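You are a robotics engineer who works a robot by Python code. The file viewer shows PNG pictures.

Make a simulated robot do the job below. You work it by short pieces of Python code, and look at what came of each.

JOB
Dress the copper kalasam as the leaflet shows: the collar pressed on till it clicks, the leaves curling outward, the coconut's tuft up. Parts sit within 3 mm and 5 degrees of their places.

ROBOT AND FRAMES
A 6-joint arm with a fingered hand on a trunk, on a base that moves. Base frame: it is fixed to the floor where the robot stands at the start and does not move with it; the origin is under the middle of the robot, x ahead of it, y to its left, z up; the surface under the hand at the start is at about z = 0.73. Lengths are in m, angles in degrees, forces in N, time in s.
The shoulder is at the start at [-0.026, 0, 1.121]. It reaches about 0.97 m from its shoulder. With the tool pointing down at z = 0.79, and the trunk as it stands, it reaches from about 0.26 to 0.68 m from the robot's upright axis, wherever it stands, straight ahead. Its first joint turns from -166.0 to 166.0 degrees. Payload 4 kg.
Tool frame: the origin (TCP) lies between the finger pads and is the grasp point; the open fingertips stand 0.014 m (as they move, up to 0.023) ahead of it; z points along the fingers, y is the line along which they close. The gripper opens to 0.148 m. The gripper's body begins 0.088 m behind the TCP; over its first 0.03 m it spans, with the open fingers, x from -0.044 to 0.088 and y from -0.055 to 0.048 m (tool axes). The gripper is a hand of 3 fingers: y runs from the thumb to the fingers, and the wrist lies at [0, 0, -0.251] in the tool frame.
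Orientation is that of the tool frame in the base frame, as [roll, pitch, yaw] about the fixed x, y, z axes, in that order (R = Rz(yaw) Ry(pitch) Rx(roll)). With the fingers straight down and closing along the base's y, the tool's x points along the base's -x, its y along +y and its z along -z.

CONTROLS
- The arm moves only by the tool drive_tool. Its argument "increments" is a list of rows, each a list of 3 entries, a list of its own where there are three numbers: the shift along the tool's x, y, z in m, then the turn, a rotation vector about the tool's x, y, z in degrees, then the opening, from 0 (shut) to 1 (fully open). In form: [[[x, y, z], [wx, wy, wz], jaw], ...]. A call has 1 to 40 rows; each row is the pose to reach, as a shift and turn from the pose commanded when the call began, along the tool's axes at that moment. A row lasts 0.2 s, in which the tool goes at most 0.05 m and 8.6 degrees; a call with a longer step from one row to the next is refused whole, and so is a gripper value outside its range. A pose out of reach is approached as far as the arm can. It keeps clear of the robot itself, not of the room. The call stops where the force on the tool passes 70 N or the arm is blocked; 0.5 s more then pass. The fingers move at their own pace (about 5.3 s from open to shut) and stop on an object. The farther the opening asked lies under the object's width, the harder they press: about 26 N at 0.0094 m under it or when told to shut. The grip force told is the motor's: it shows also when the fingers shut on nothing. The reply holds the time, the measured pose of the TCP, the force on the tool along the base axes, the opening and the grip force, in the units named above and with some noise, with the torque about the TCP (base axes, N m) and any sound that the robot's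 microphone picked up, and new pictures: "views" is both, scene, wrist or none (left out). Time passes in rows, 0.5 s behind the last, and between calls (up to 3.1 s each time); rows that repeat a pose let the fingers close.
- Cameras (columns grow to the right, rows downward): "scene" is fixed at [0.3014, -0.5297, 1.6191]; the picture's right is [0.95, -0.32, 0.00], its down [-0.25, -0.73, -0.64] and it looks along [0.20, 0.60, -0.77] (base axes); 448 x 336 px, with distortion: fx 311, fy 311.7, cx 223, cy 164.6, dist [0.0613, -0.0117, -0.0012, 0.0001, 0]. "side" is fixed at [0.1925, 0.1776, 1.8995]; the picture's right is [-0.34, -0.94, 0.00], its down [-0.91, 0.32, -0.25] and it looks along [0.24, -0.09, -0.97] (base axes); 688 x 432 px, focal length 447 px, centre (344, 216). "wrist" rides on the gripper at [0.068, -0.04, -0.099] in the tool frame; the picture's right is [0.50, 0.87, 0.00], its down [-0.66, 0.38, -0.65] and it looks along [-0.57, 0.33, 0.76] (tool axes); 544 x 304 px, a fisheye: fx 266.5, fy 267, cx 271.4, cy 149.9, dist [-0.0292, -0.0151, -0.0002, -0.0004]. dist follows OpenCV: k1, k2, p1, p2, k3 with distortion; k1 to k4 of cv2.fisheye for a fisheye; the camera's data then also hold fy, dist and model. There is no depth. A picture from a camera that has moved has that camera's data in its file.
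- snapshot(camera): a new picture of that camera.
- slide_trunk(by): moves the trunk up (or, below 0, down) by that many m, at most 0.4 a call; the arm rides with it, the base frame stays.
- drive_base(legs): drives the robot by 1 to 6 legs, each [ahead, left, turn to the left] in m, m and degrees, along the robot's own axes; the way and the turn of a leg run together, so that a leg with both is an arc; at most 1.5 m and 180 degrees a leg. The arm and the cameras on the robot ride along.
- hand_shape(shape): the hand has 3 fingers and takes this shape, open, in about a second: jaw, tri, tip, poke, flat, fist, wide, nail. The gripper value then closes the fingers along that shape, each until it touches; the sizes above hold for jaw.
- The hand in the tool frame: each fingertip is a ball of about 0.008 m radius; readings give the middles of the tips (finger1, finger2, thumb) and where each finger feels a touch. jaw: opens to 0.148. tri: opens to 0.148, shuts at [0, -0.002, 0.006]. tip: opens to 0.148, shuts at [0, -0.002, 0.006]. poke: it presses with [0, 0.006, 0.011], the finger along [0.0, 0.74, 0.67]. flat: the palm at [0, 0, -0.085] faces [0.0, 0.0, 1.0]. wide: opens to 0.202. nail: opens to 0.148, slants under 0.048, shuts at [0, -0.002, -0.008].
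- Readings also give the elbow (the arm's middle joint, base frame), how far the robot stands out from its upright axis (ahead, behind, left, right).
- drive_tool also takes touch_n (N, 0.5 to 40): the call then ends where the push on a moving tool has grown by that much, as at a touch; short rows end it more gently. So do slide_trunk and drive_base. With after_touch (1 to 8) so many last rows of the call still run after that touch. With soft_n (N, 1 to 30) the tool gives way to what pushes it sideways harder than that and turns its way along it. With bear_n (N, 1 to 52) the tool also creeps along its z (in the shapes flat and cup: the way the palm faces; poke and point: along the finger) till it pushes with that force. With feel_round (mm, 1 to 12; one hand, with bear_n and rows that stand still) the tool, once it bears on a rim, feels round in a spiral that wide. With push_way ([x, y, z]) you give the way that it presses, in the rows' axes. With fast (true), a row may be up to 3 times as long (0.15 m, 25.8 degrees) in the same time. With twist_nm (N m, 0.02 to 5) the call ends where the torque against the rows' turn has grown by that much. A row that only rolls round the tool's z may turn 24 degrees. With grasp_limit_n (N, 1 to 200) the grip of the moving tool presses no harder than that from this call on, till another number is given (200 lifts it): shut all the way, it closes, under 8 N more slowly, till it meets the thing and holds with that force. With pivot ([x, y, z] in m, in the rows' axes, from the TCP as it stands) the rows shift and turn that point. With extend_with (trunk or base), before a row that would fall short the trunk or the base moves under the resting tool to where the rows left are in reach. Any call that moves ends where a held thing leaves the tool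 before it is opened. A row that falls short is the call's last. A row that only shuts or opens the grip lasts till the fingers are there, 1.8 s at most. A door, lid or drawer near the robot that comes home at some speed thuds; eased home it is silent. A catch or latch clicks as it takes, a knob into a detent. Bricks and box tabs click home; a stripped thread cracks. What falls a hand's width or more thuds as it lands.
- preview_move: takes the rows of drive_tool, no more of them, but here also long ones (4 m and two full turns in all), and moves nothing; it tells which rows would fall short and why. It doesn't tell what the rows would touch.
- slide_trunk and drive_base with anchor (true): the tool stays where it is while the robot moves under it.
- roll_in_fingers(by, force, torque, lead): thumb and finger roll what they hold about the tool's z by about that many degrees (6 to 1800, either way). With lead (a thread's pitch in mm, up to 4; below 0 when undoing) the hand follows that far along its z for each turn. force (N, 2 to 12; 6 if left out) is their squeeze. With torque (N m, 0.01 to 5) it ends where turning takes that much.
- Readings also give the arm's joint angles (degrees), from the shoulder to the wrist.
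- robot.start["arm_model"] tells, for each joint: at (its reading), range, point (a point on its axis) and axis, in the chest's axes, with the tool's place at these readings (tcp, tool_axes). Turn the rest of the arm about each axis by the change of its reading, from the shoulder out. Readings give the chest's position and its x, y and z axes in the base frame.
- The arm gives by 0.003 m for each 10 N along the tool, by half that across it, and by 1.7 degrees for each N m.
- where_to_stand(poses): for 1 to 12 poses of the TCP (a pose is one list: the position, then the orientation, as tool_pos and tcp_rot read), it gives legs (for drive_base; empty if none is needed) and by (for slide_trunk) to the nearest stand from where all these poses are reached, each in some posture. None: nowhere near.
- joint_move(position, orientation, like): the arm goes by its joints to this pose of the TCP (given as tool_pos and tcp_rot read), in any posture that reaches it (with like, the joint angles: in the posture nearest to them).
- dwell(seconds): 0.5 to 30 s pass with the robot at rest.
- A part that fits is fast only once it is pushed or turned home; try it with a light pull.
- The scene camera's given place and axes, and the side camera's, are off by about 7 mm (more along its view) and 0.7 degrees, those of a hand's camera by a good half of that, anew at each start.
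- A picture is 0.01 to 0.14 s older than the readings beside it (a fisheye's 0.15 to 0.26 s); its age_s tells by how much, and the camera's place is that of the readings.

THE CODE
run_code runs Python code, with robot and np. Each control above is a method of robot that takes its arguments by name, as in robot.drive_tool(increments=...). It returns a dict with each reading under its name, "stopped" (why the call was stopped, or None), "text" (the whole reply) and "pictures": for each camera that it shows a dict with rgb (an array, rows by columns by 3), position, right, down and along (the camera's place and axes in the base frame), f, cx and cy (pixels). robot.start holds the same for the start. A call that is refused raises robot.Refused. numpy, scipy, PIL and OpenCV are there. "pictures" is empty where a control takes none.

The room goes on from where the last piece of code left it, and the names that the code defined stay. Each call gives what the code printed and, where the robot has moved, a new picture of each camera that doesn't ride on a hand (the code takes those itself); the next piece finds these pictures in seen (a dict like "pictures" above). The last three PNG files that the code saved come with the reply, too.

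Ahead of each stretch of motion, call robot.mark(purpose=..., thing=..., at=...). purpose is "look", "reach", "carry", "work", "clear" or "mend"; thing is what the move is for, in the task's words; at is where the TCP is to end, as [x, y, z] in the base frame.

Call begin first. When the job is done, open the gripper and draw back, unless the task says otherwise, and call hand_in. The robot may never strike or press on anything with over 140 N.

Request:
begin()

```text
The code runs in /workdir/runs/start0.
t: 0.0
tool_pos: [0.3557, 0.254, 1.0454]
tcp_rot: [-180.0, 0.0, -180.0]
contact_force: [-0.3, -0.5, 0.2]
wrist_torque: [-0.02, 0.0, 0.02]
grip_width: 0.1478
grip_force: 0.0
shape: jaw
fingertips: [[0.0708, 0.0398, 0.0059], [-0.0709, 0.0411, 0.0057], [0.0002, -0.0817, 0.006]]
joint angles: [-35.7, 11.9, 0.0, 106.8, -5.6, 55.1, -51.4]
elbow: [0.1151, 0.0657, 1.4651]
trunk travel left (down, up): [-0.271, 0.046]
robot x, y, heading: [0.0014, -0.0036, 0.0]
stands out: [0.439, 0.281, 0.335, 0.26]
chest position: [-0.0548, -0.0003, 1.126]
chest axes: [[0.9907, 0.0, -0.1363], [0.0, 1.0, 0.0], [0.1363, 0.0, 0.9907]]
at 0 s; pictures: scene, side
```

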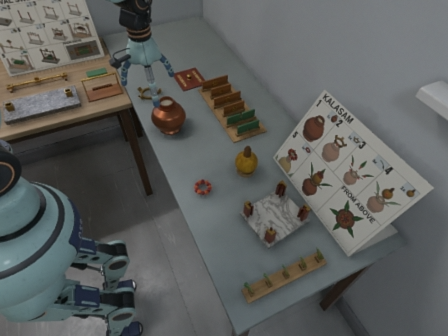

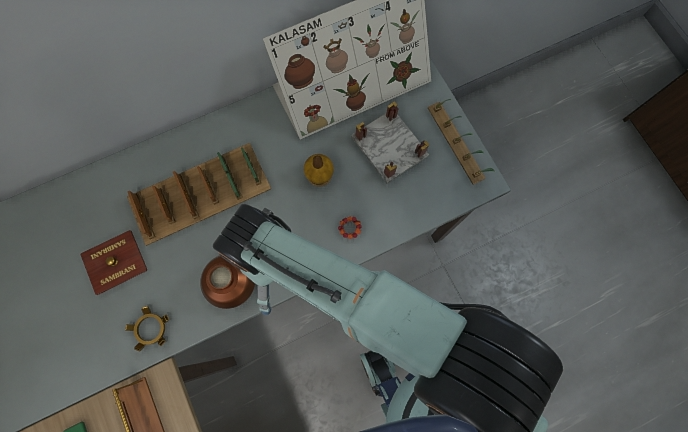

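```python
from PIL import Image
import cv2
print({k:v for k,v in robot.start.items() if k not in('pictures','text')})
P=robot.start['pictures']
for k,p in P.items(): print(k,{a:b for a,b in p.items() if a!='rgb'})
def crop(p,box,s,name):
    im=Image.fromarray(p['rgb'] if isinstance(p,dict) else p).crop(box); im=im.resize((int(im.width*s),int(im.height*s)),Image.BICUBIC); im.save(name)
crop(P['side'],(250,0,450,145),6,'a.png')
crop(P['scene'],(260,80,448,265),6,'b.png')
w=robot.snapshot(camera='wrist')
print(w['text']); print({a:b for a,b in w['pictures']['wrist'].items() if a!='rgb'})
crop(w['pictures']['wrist'],(0,0,544,304),2.5,'c.png')
```

```text
{'stopped': None, 't': 0.0, 'tool_pos': [0.3557, 0.254, 1.0454], 'tcp_rot': [-180.0, 0.0, -180.0], 'contact_force': [-0.3, -0.5, 0.2], 'wrist_torque': [-0.02, 0.0, 0.02], 'grip_width': 0.1478, 'grip_force': 0.0, 'shape': 'jaw', 'fingertips': [[0.0708, 0.0398, 0.0059], [-0.0709, 0.0411, 0.0057], [0.0002, -0.0817, 0.006]], 'joint angles': [-35.7, 11.9, 0.0, 106.8, -5.6, 55.1, -51.4], 'elbow': [0.1151, 0.0657, 1.4651], 'trunk travel left (down, up)': [-0.271, 0.046], 'robot x, y, heading': [0.0014, -0.0036, 0.0], 'stands out': [0.439, 0.281, 0.335, 0.26], 'chest position': [-0.0548, -0.0003, 1.126], 'chest axes': [[0.9907, 0.0, -0.1363], [0.0, 1.0, 0.0], [0.1363, 0.0, 0.9907]], 'arm_model': {'at': [-35.66, 11.87, 0.0, 106.81, -5.56, 55.07, -51.41], 'range': [[-164.0, 164.0], [-84.0, 118.0], [0.0, 0.0], [2.0, 147.0], [-164.0, 164.0], [-115.0, 115.0], [-172.0, 172.0]], 'point': [[0.03, 0.0, -0.1675], [0.03, 0.0, 0.0], [0.0488, 0.0135, 0.1099], [0.1228, 0.0666, 0.3586], [0.2165, 0.1338, 0.3389], [0.384, 0.2539, 0.2261], [0.3935, 0.254, 0.1567]], 'axis': [[0.0, 0.0, -1.0], [-0.5829, 0.8125, 0.0], [0.0, 0.0, 0.0], [-0.5829, 0.8125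, 0.0], [0.7129, 0.5114, -0.4799], [-0.618, 0.7816, -0.085], [0.1364, 0.0001, -0.9907]], 'slides': [False, False, False, False, False, False, False], 'tcp': [0.4182, 0.254, -0.0222], 'tool_axes': [[-0.9907, 0.0, -0.1364], [0.0, 1.0, 0.0001], [0.1364, 0.0001, -0.9907]]}}
scene {'position': array([ 0.3014, -0.5297,  1.6191]), 'right': array([ 0.9466, -0.3225,  0.    ]), 'down': array([-0.249 , -0.7309, -0.6354]), 'along': array([ 0.2049,  0.6015, -0.7722]), 'f': 311.0, 'cx': 223.0, 'cy': 164.6, 'fy': 311.7, 'dist': array([ 0.0613, -0.0117, -0.0012,  0.0001,  0.    ]), 'model': 'radial', 'age_s': 0.024}
wrist {'position': array([0.2861, 0.2138, 1.1439]), 'right': array([-5.002e-01,  8.659e-01, -6.000e-04]), 'down': array([0.6552, 0.379 , 0.6535]), 'along': array([ 0.5661,  0.3265, -0.757 ]), 'f': 266.5, 'cx': 271.4, 'cy': 149.9, 'fy': 267.0, 'dist': array([-0.0292, -0.0151, -0.0002, -0.0004]), 'model': 'fisheye', 'age_s': 0.218}
side {'position': array([0.1925, 0.1776, 1.8995]), 'right': array([-0.3357, -0.942 ,  0.    ]), 'down': array([-0.9111,  0.3247, -0.2539]), 'along': array([ 0.2392, -0.0852, -0.9672]), 'f': 447.2, 'cx': 344.0, 'cy': 216.0, 'age_s': 0.041}
taken
{'position': array([0.2861, 0.2138, 1.1439]), 'right': array([-5.002e-01,  8.659e-01, -6.000e-04]), 'down': array([0.6552, 0.379 , 0.6535]), 'along': array([ 0.5661,  0.3265, -0.757 ]), 'f': 266.5, 'cx': 271.4, 'cy': 149.9, 'fy': 267.0, 'dist': array([-0.0292, -0.0151, -0.0002, -0.0004]), 'model': 'fisheye', 'age_s': 0.218}
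at 0 s; pictures: a.png, b.png, c.png
```

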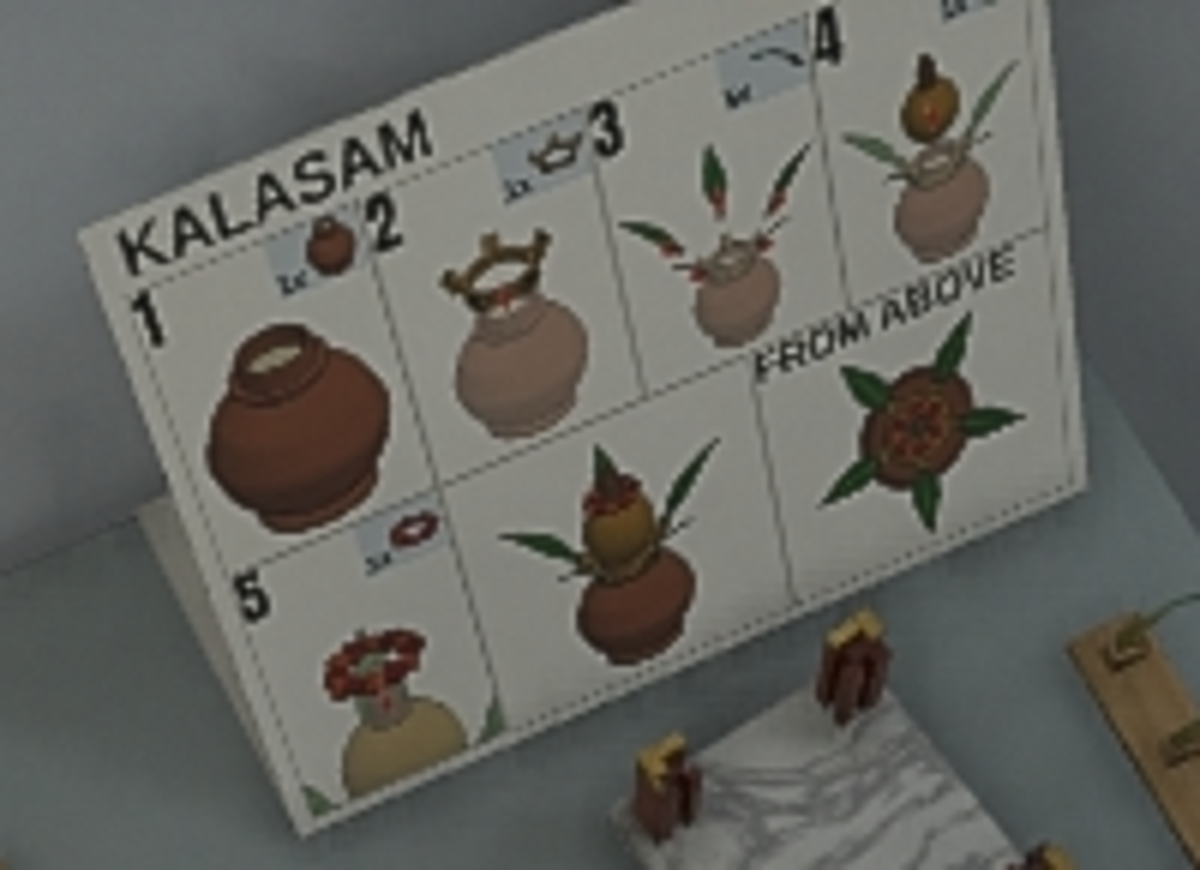

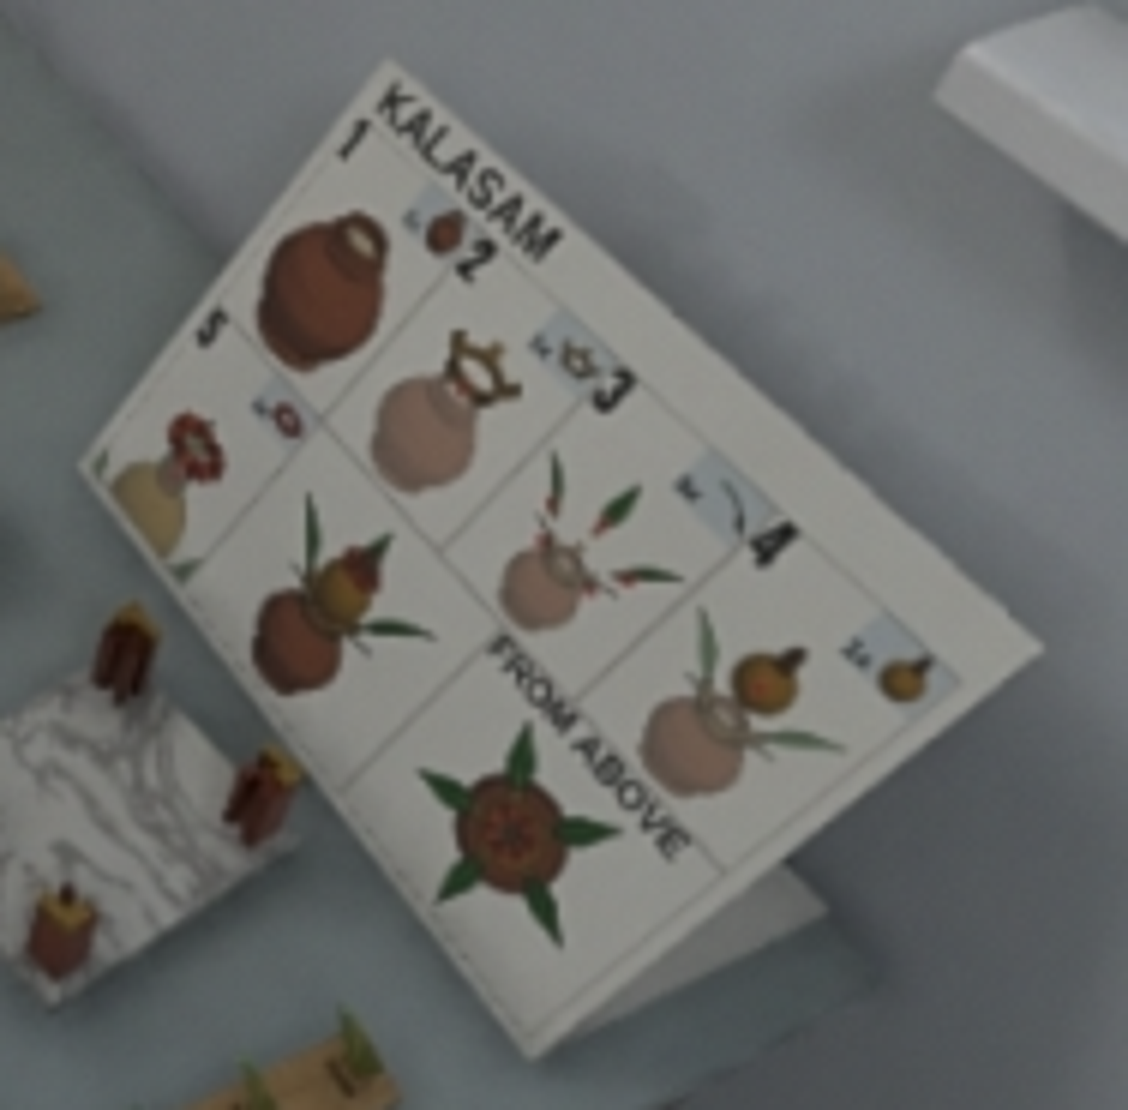

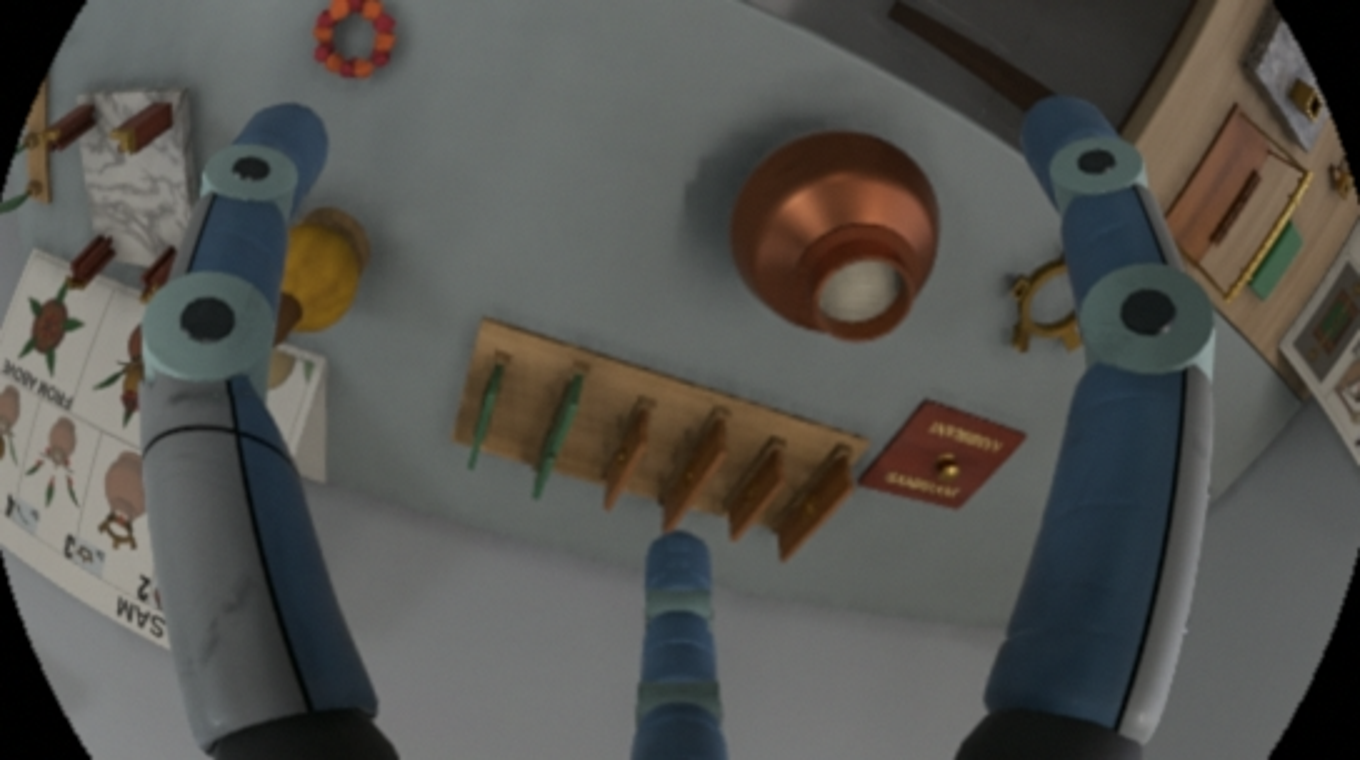

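```python
def snap(cam,n=1):
    ps=[robot.snapshot(camera=cam)['pictures'][cam] for i in range(n)]
    p=dict(ps[-1]); p['rgbf']=np.mean([q['rgb'].astype(float) for q in ps],0); p['rgb']=np.clip(p['rgbf']+.5,0,255).astype(np.uint8)
    for k in ('position','right','down','along'): p[k]=np.mean([q[k] for q in ps],0)
    return p
def crop(p,box,s,name=None,gain=1.0,gamma=1.0):
    a=(p.get('rgbf',p['rgb']) if isinstance(p,dict) else p).astype(np.float32)[box[1]:box[3],box[0]:box[2]]
    a=cv2.resize(a,None,fx=s,fy=s,interpolation=cv2.INTER_CUBIC)
    a=np.clip(a*gain/255,0,1)**gamma*255
    im=Image.fromarray(a.astype(np.uint8))
    if name: im.save(name)
    return im
S0=snap('side',10); C0=snap('scene',10); W0=snap('wrist',10)
crop(S0,(410,85,510,195),10,'a.png',1.5)
crop(C0,(230,235,340,315),10,'b.png',1.5)
crop(S0,(110,240,270,365),8,'c.png',1.5)
print(robot.snapshot(camera='side').keys())
```

```text
dict_keys(['stopped', 'text', 'taken', 'pictures'])
at 0 s; pictures: a.png, b.png, c.png
```

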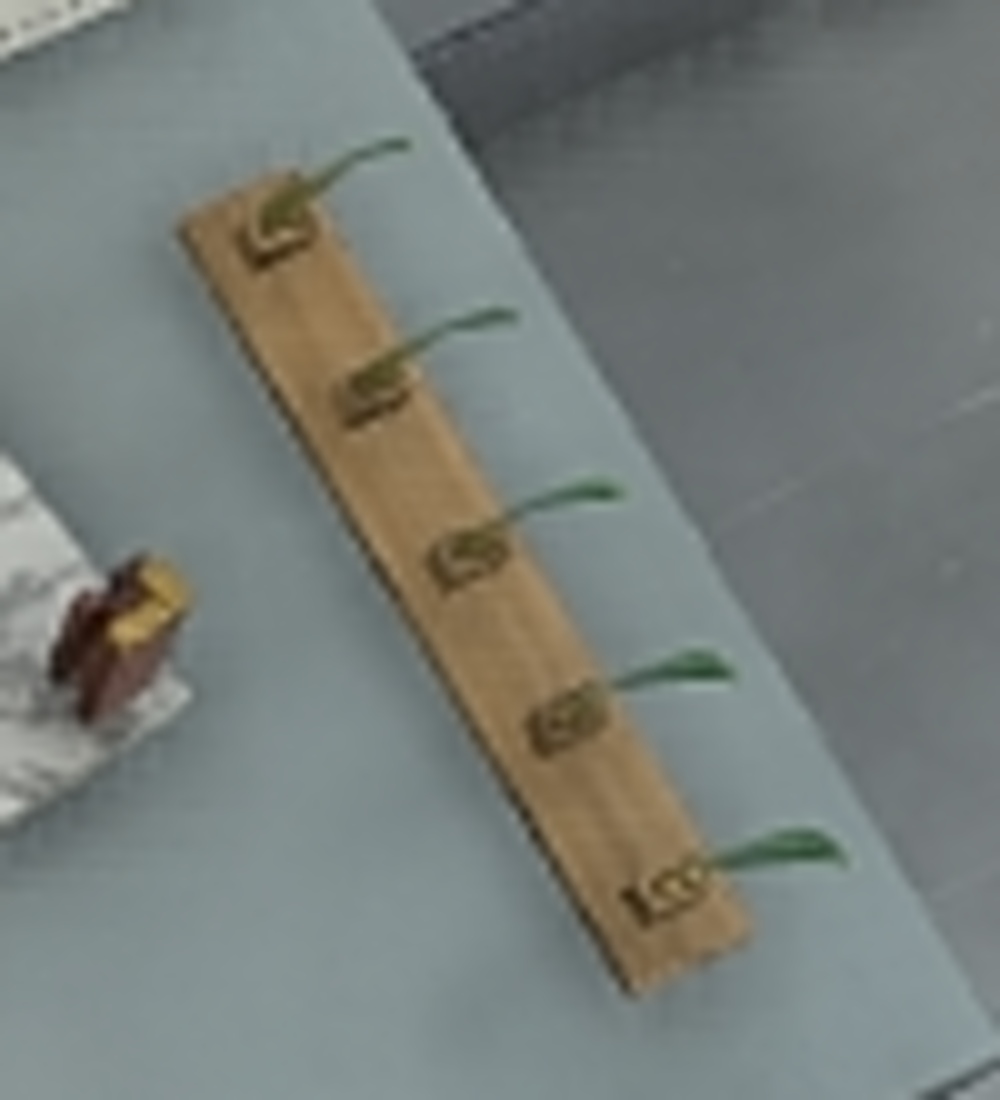

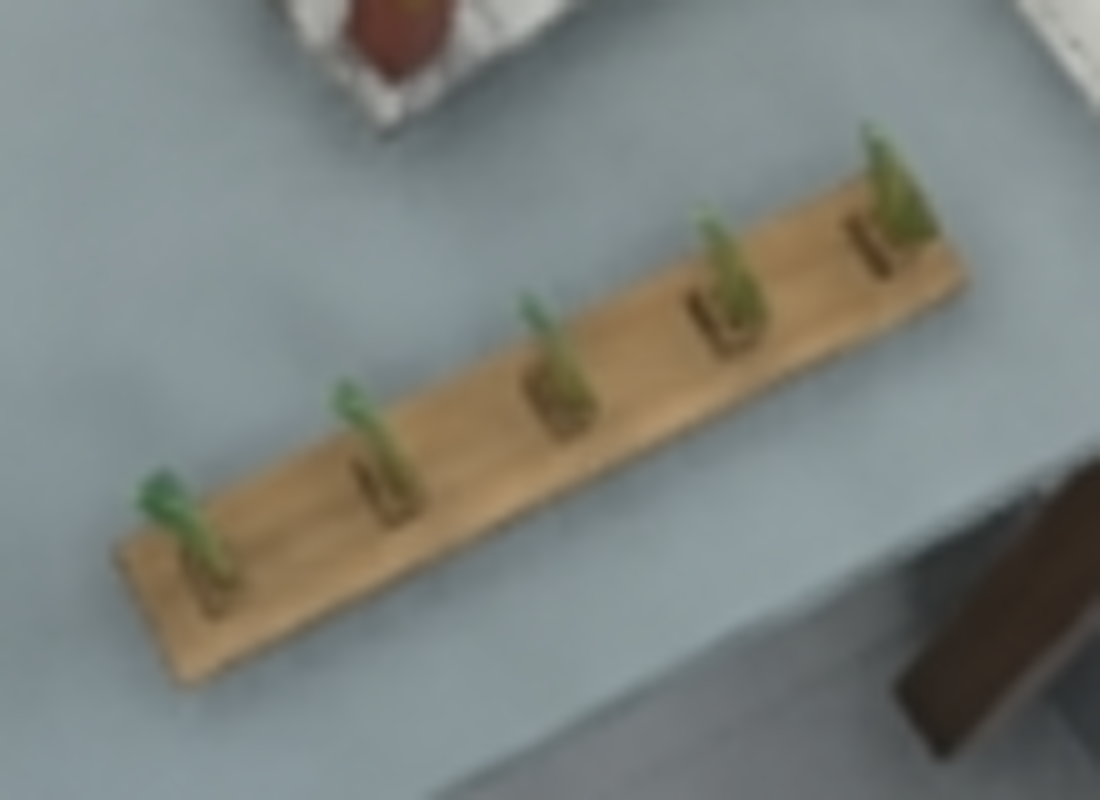

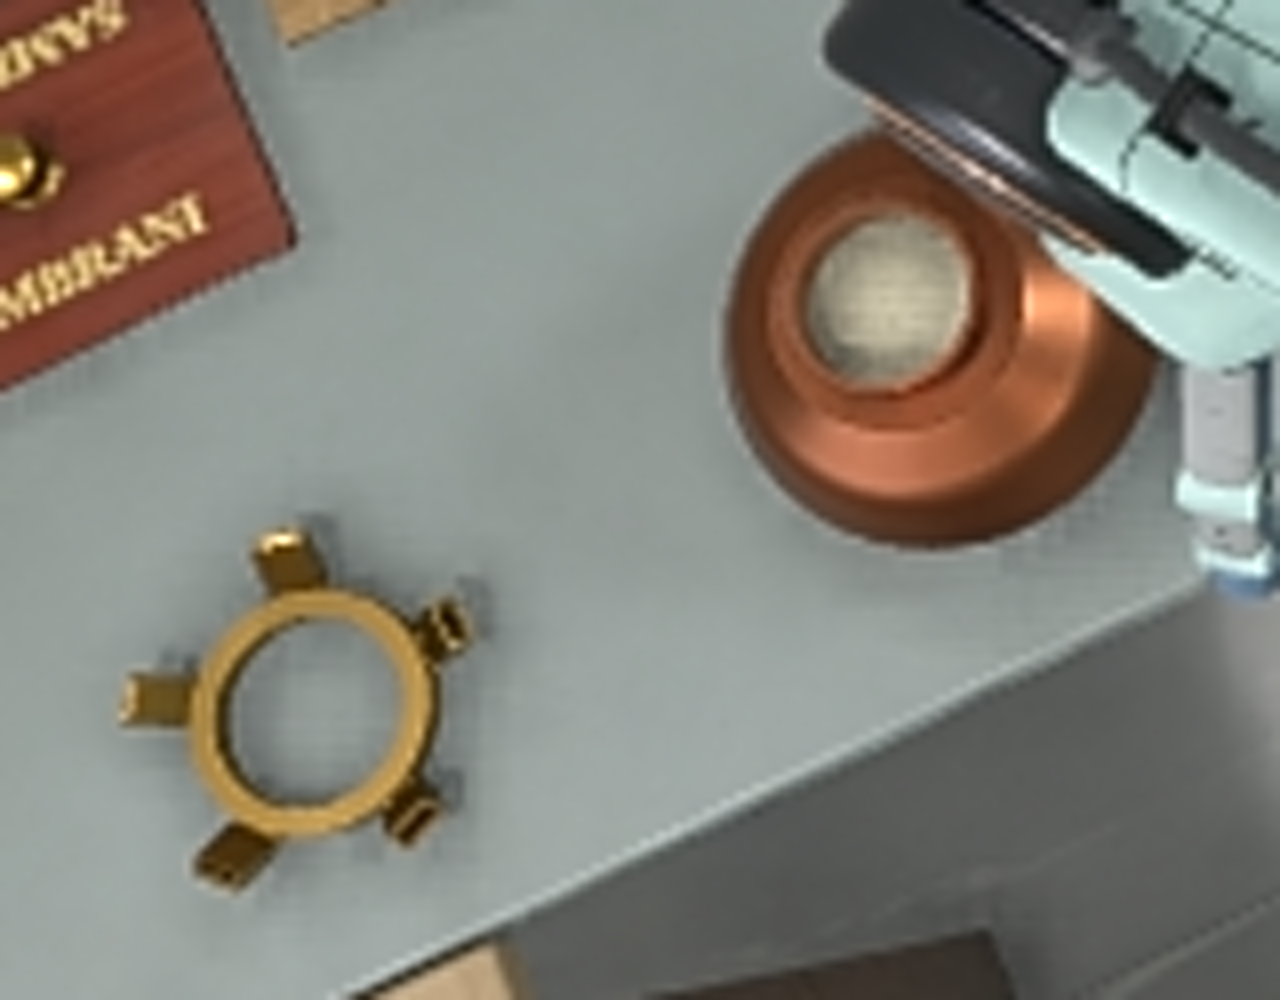

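```python
from scipy.spatial.transform import Rotation as Rot
from scipy.optimize import least_squares
np.set_printoptions(precision=4,suppress=True,linewidth=160)
def camR(p): return np.array([p['right'],p['down'],p['along']])
def proj(p,X):
    X=np.atleast_2d(np.array(X,float)); c=(X-p['position'])@camR(p).T
    f=p['f']; fy=p.get('fy',f); m=p.get('model')
    if m=='fisheye':
        r=np.hypot(c[:,0],c[:,1]); th=np.arctan2(r,c[:,2]); k=p['dist']
        td=th*(1+k[0]*th**2+k[1]*th**4+k[2]*th**6+k[3]*th**8); x=c[:,0]/np.maximum(r,1e-12)*td; y=c[:,1]/np.maximum(r,1e-12)*td
    else:
        x=c[:,0]/c[:,2]; y=c[:,1]/c[:,2]
        if m=='radial':
            k1,k2,p1,p2,k3=p['dist']; r2=x*x+y*y; d=1+k1*r2+k2*r2**2+k3*r2**3
            x,y=x*d+2*p1*x*y+p2*(r2+2*x*x), y*d+p1*(r2+2*y*y)+2*p2*x*y
    return np.stack([f*x+p['cx'],fy*y+p['cy']],1)
def ray(p,uv):
    f=p['f']; fy=p.get('fy',f); m=p.get('model'); x=(uv[0]-p['cx'])/f; y=(uv[1]-p['cy'])/fy
    if m=='fisheye':
        td=np.hypot(x,y); th=td; k=p['dist']
        for i in range(30): th=td/(1+k[0]*th**2+k[1]*th**4+k[2]*th**6+k[3]*th**8)
        c=np.array([x/td*np.sin(th),y/td*np.sin(th),np.cos(th)])
    elif m=='radial':
        q=cv2.undistortPoints(np.array([[[x,y]]]),np.eye(3),np.array(p['dist']))[0,0]; c=np.array([q[0],q[1],1])
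    else: c=np.array([x,y,1.])
    d=c@camR(p); return d/np.linalg.norm(d)
def onz(p,uv,z):
    d=ray(p,uv); return p['position']+d*(z-p['position'][2])/d[2]
def tri(obs):
    A=np.zeros((3,3)); b=np.zeros(3)
    for p,uv in obs:
        d=ray(p,uv); M=np.eye(3)-np.outer(d,d); A+=M; b+=M@p['position']
    X=np.linalg.solve(A,b); return X,[np.round(proj(p,X)[0]-uv,2) for p,uv in obs]
def cp(box,s,u,v): return np.array([box[0]+(u+.5)/s-.5,box[1]+(v+.5)/s-.5])
# leaflet rectified
src=np.float32([cp((260,80),6,*q) for q in [(390,58),(1045,648),(535,1060),(78,467)]])
dst=np.float32([(0,0),(1400,0),(1400,990),(0,990)])
H=cv2.getPerspectiveTransform(src,dst)
a=cv2.warpPerspective(C0['rgbf'].astype(np.float32),H,(1400,990),flags=cv2.INTER_CUBIC)
Image.fromarray(np.clip(a*1.5,0,255).astype(np.uint8)).save('a.png')
src=np.float32([cp((250,0),6,*q) for q in [(78,232),(1032,-160),(1088,488),(303,836)]])
H=cv2.getPerspectiveTransform(src,dst)
a=cv2.warpPerspective(S0['rgbf'].astype(np.float32),H,(1400,990),flags=cv2.INTER_CUBIC)
Image.fromarray(np.clip(a*1.7,0,255).astype(np.uint8)).save('b.png')
crop(C0,(120,65,280,205),8,'c.png',1.5)
```

```text
at 0 s; pictures: a.png, b.png, c.png
```

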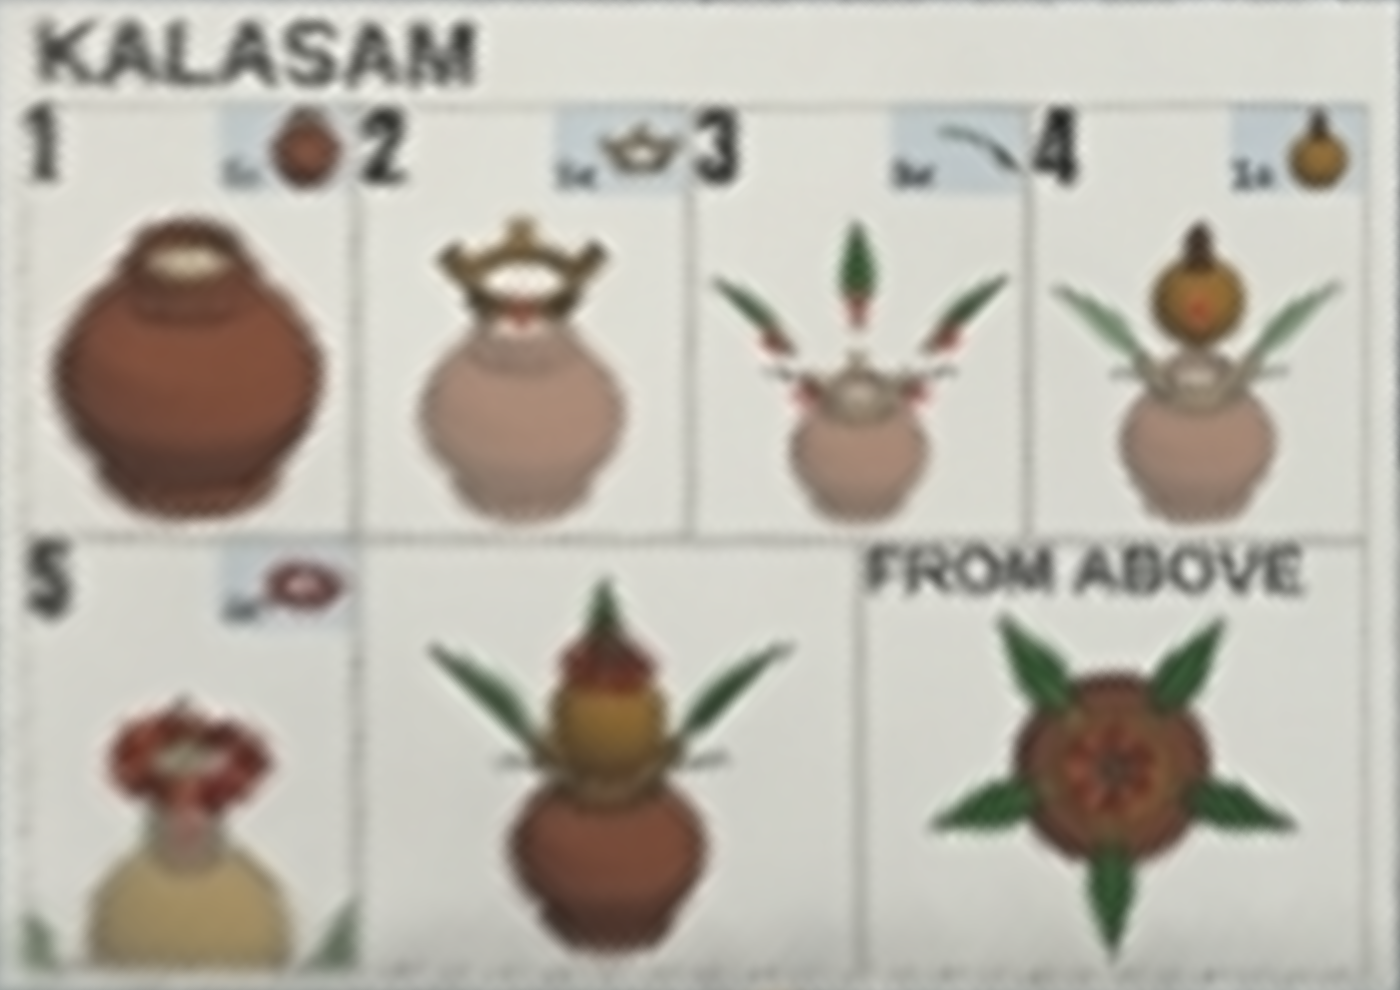

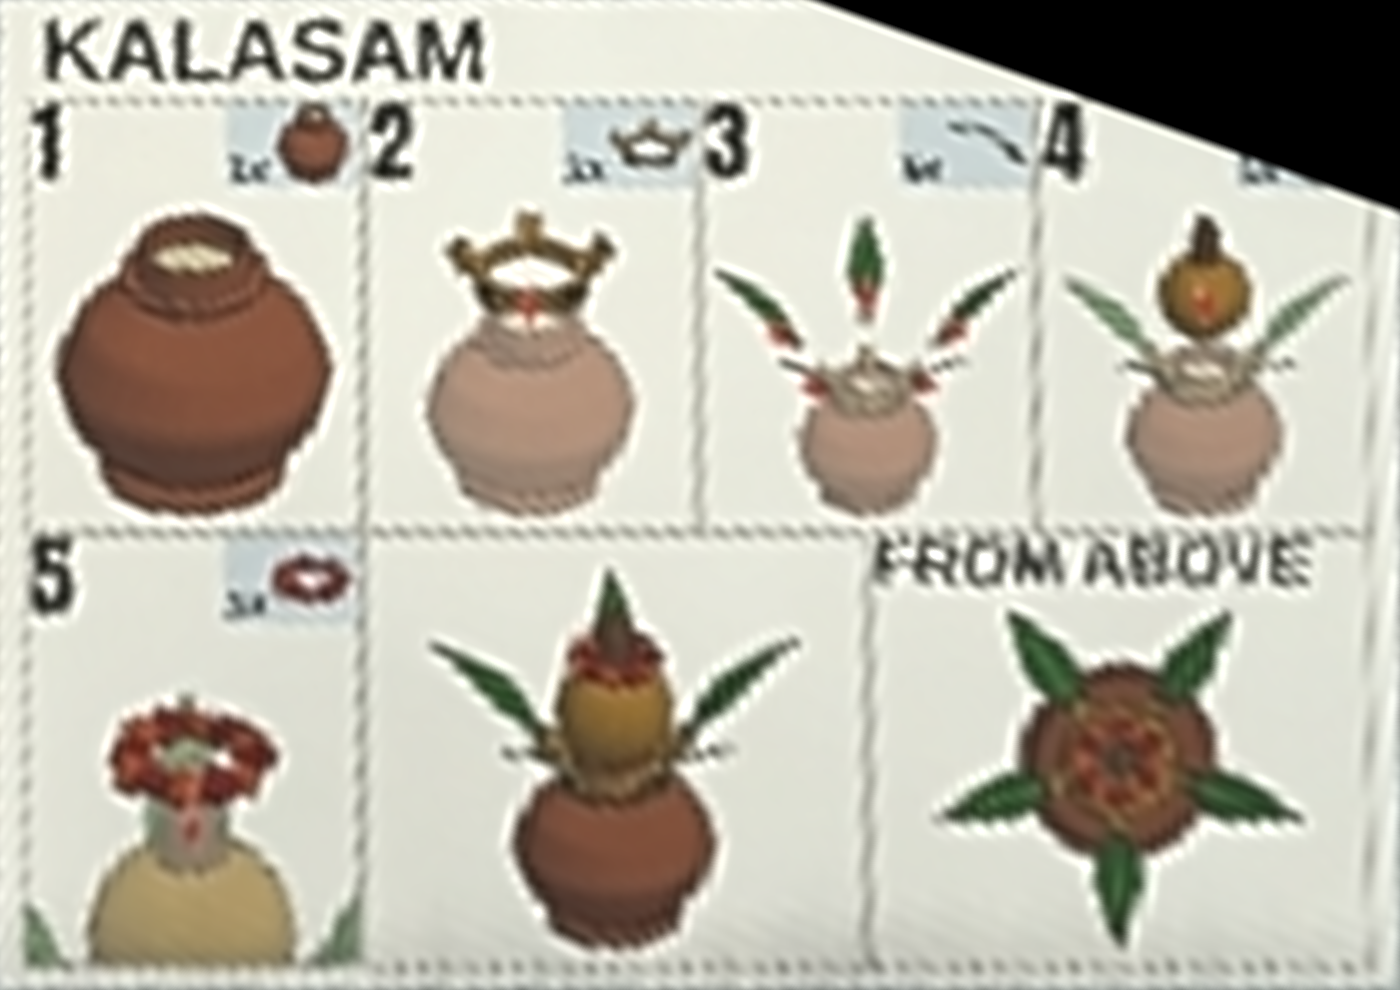

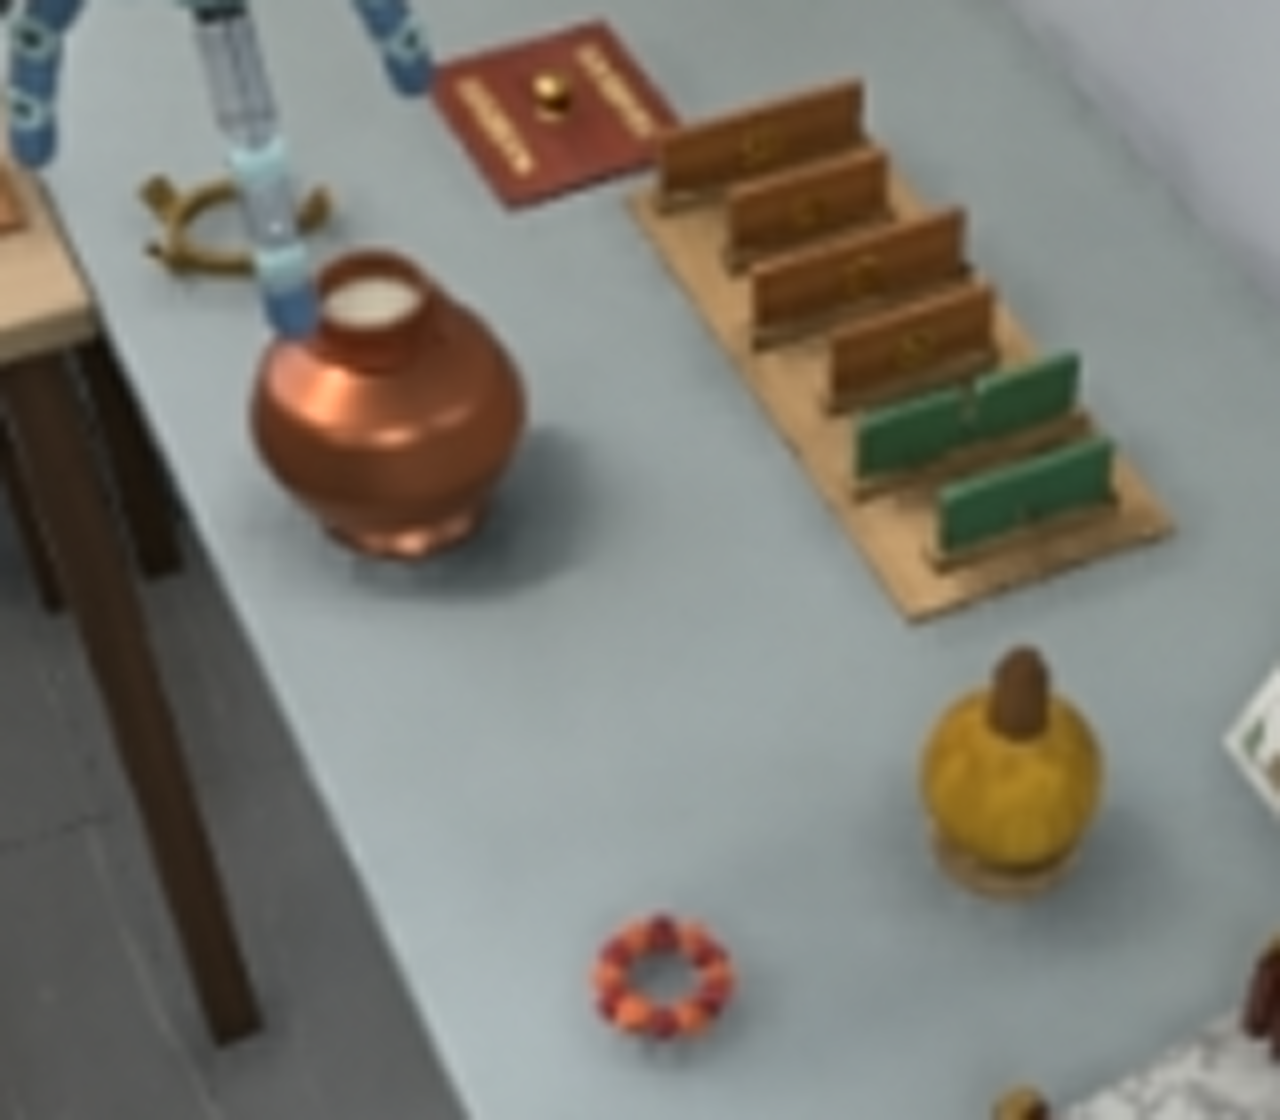

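```python
crop(S0,(70,130,380,305),5,'a.png',1.5)
crop(W0,(110,0,440,230),5,'b.png',1.5)
crop(S0,(295,90,445,250),8,'c.png',1.5)
```

```text
at 0 s; pictures: a.png, b.png, c.png
```

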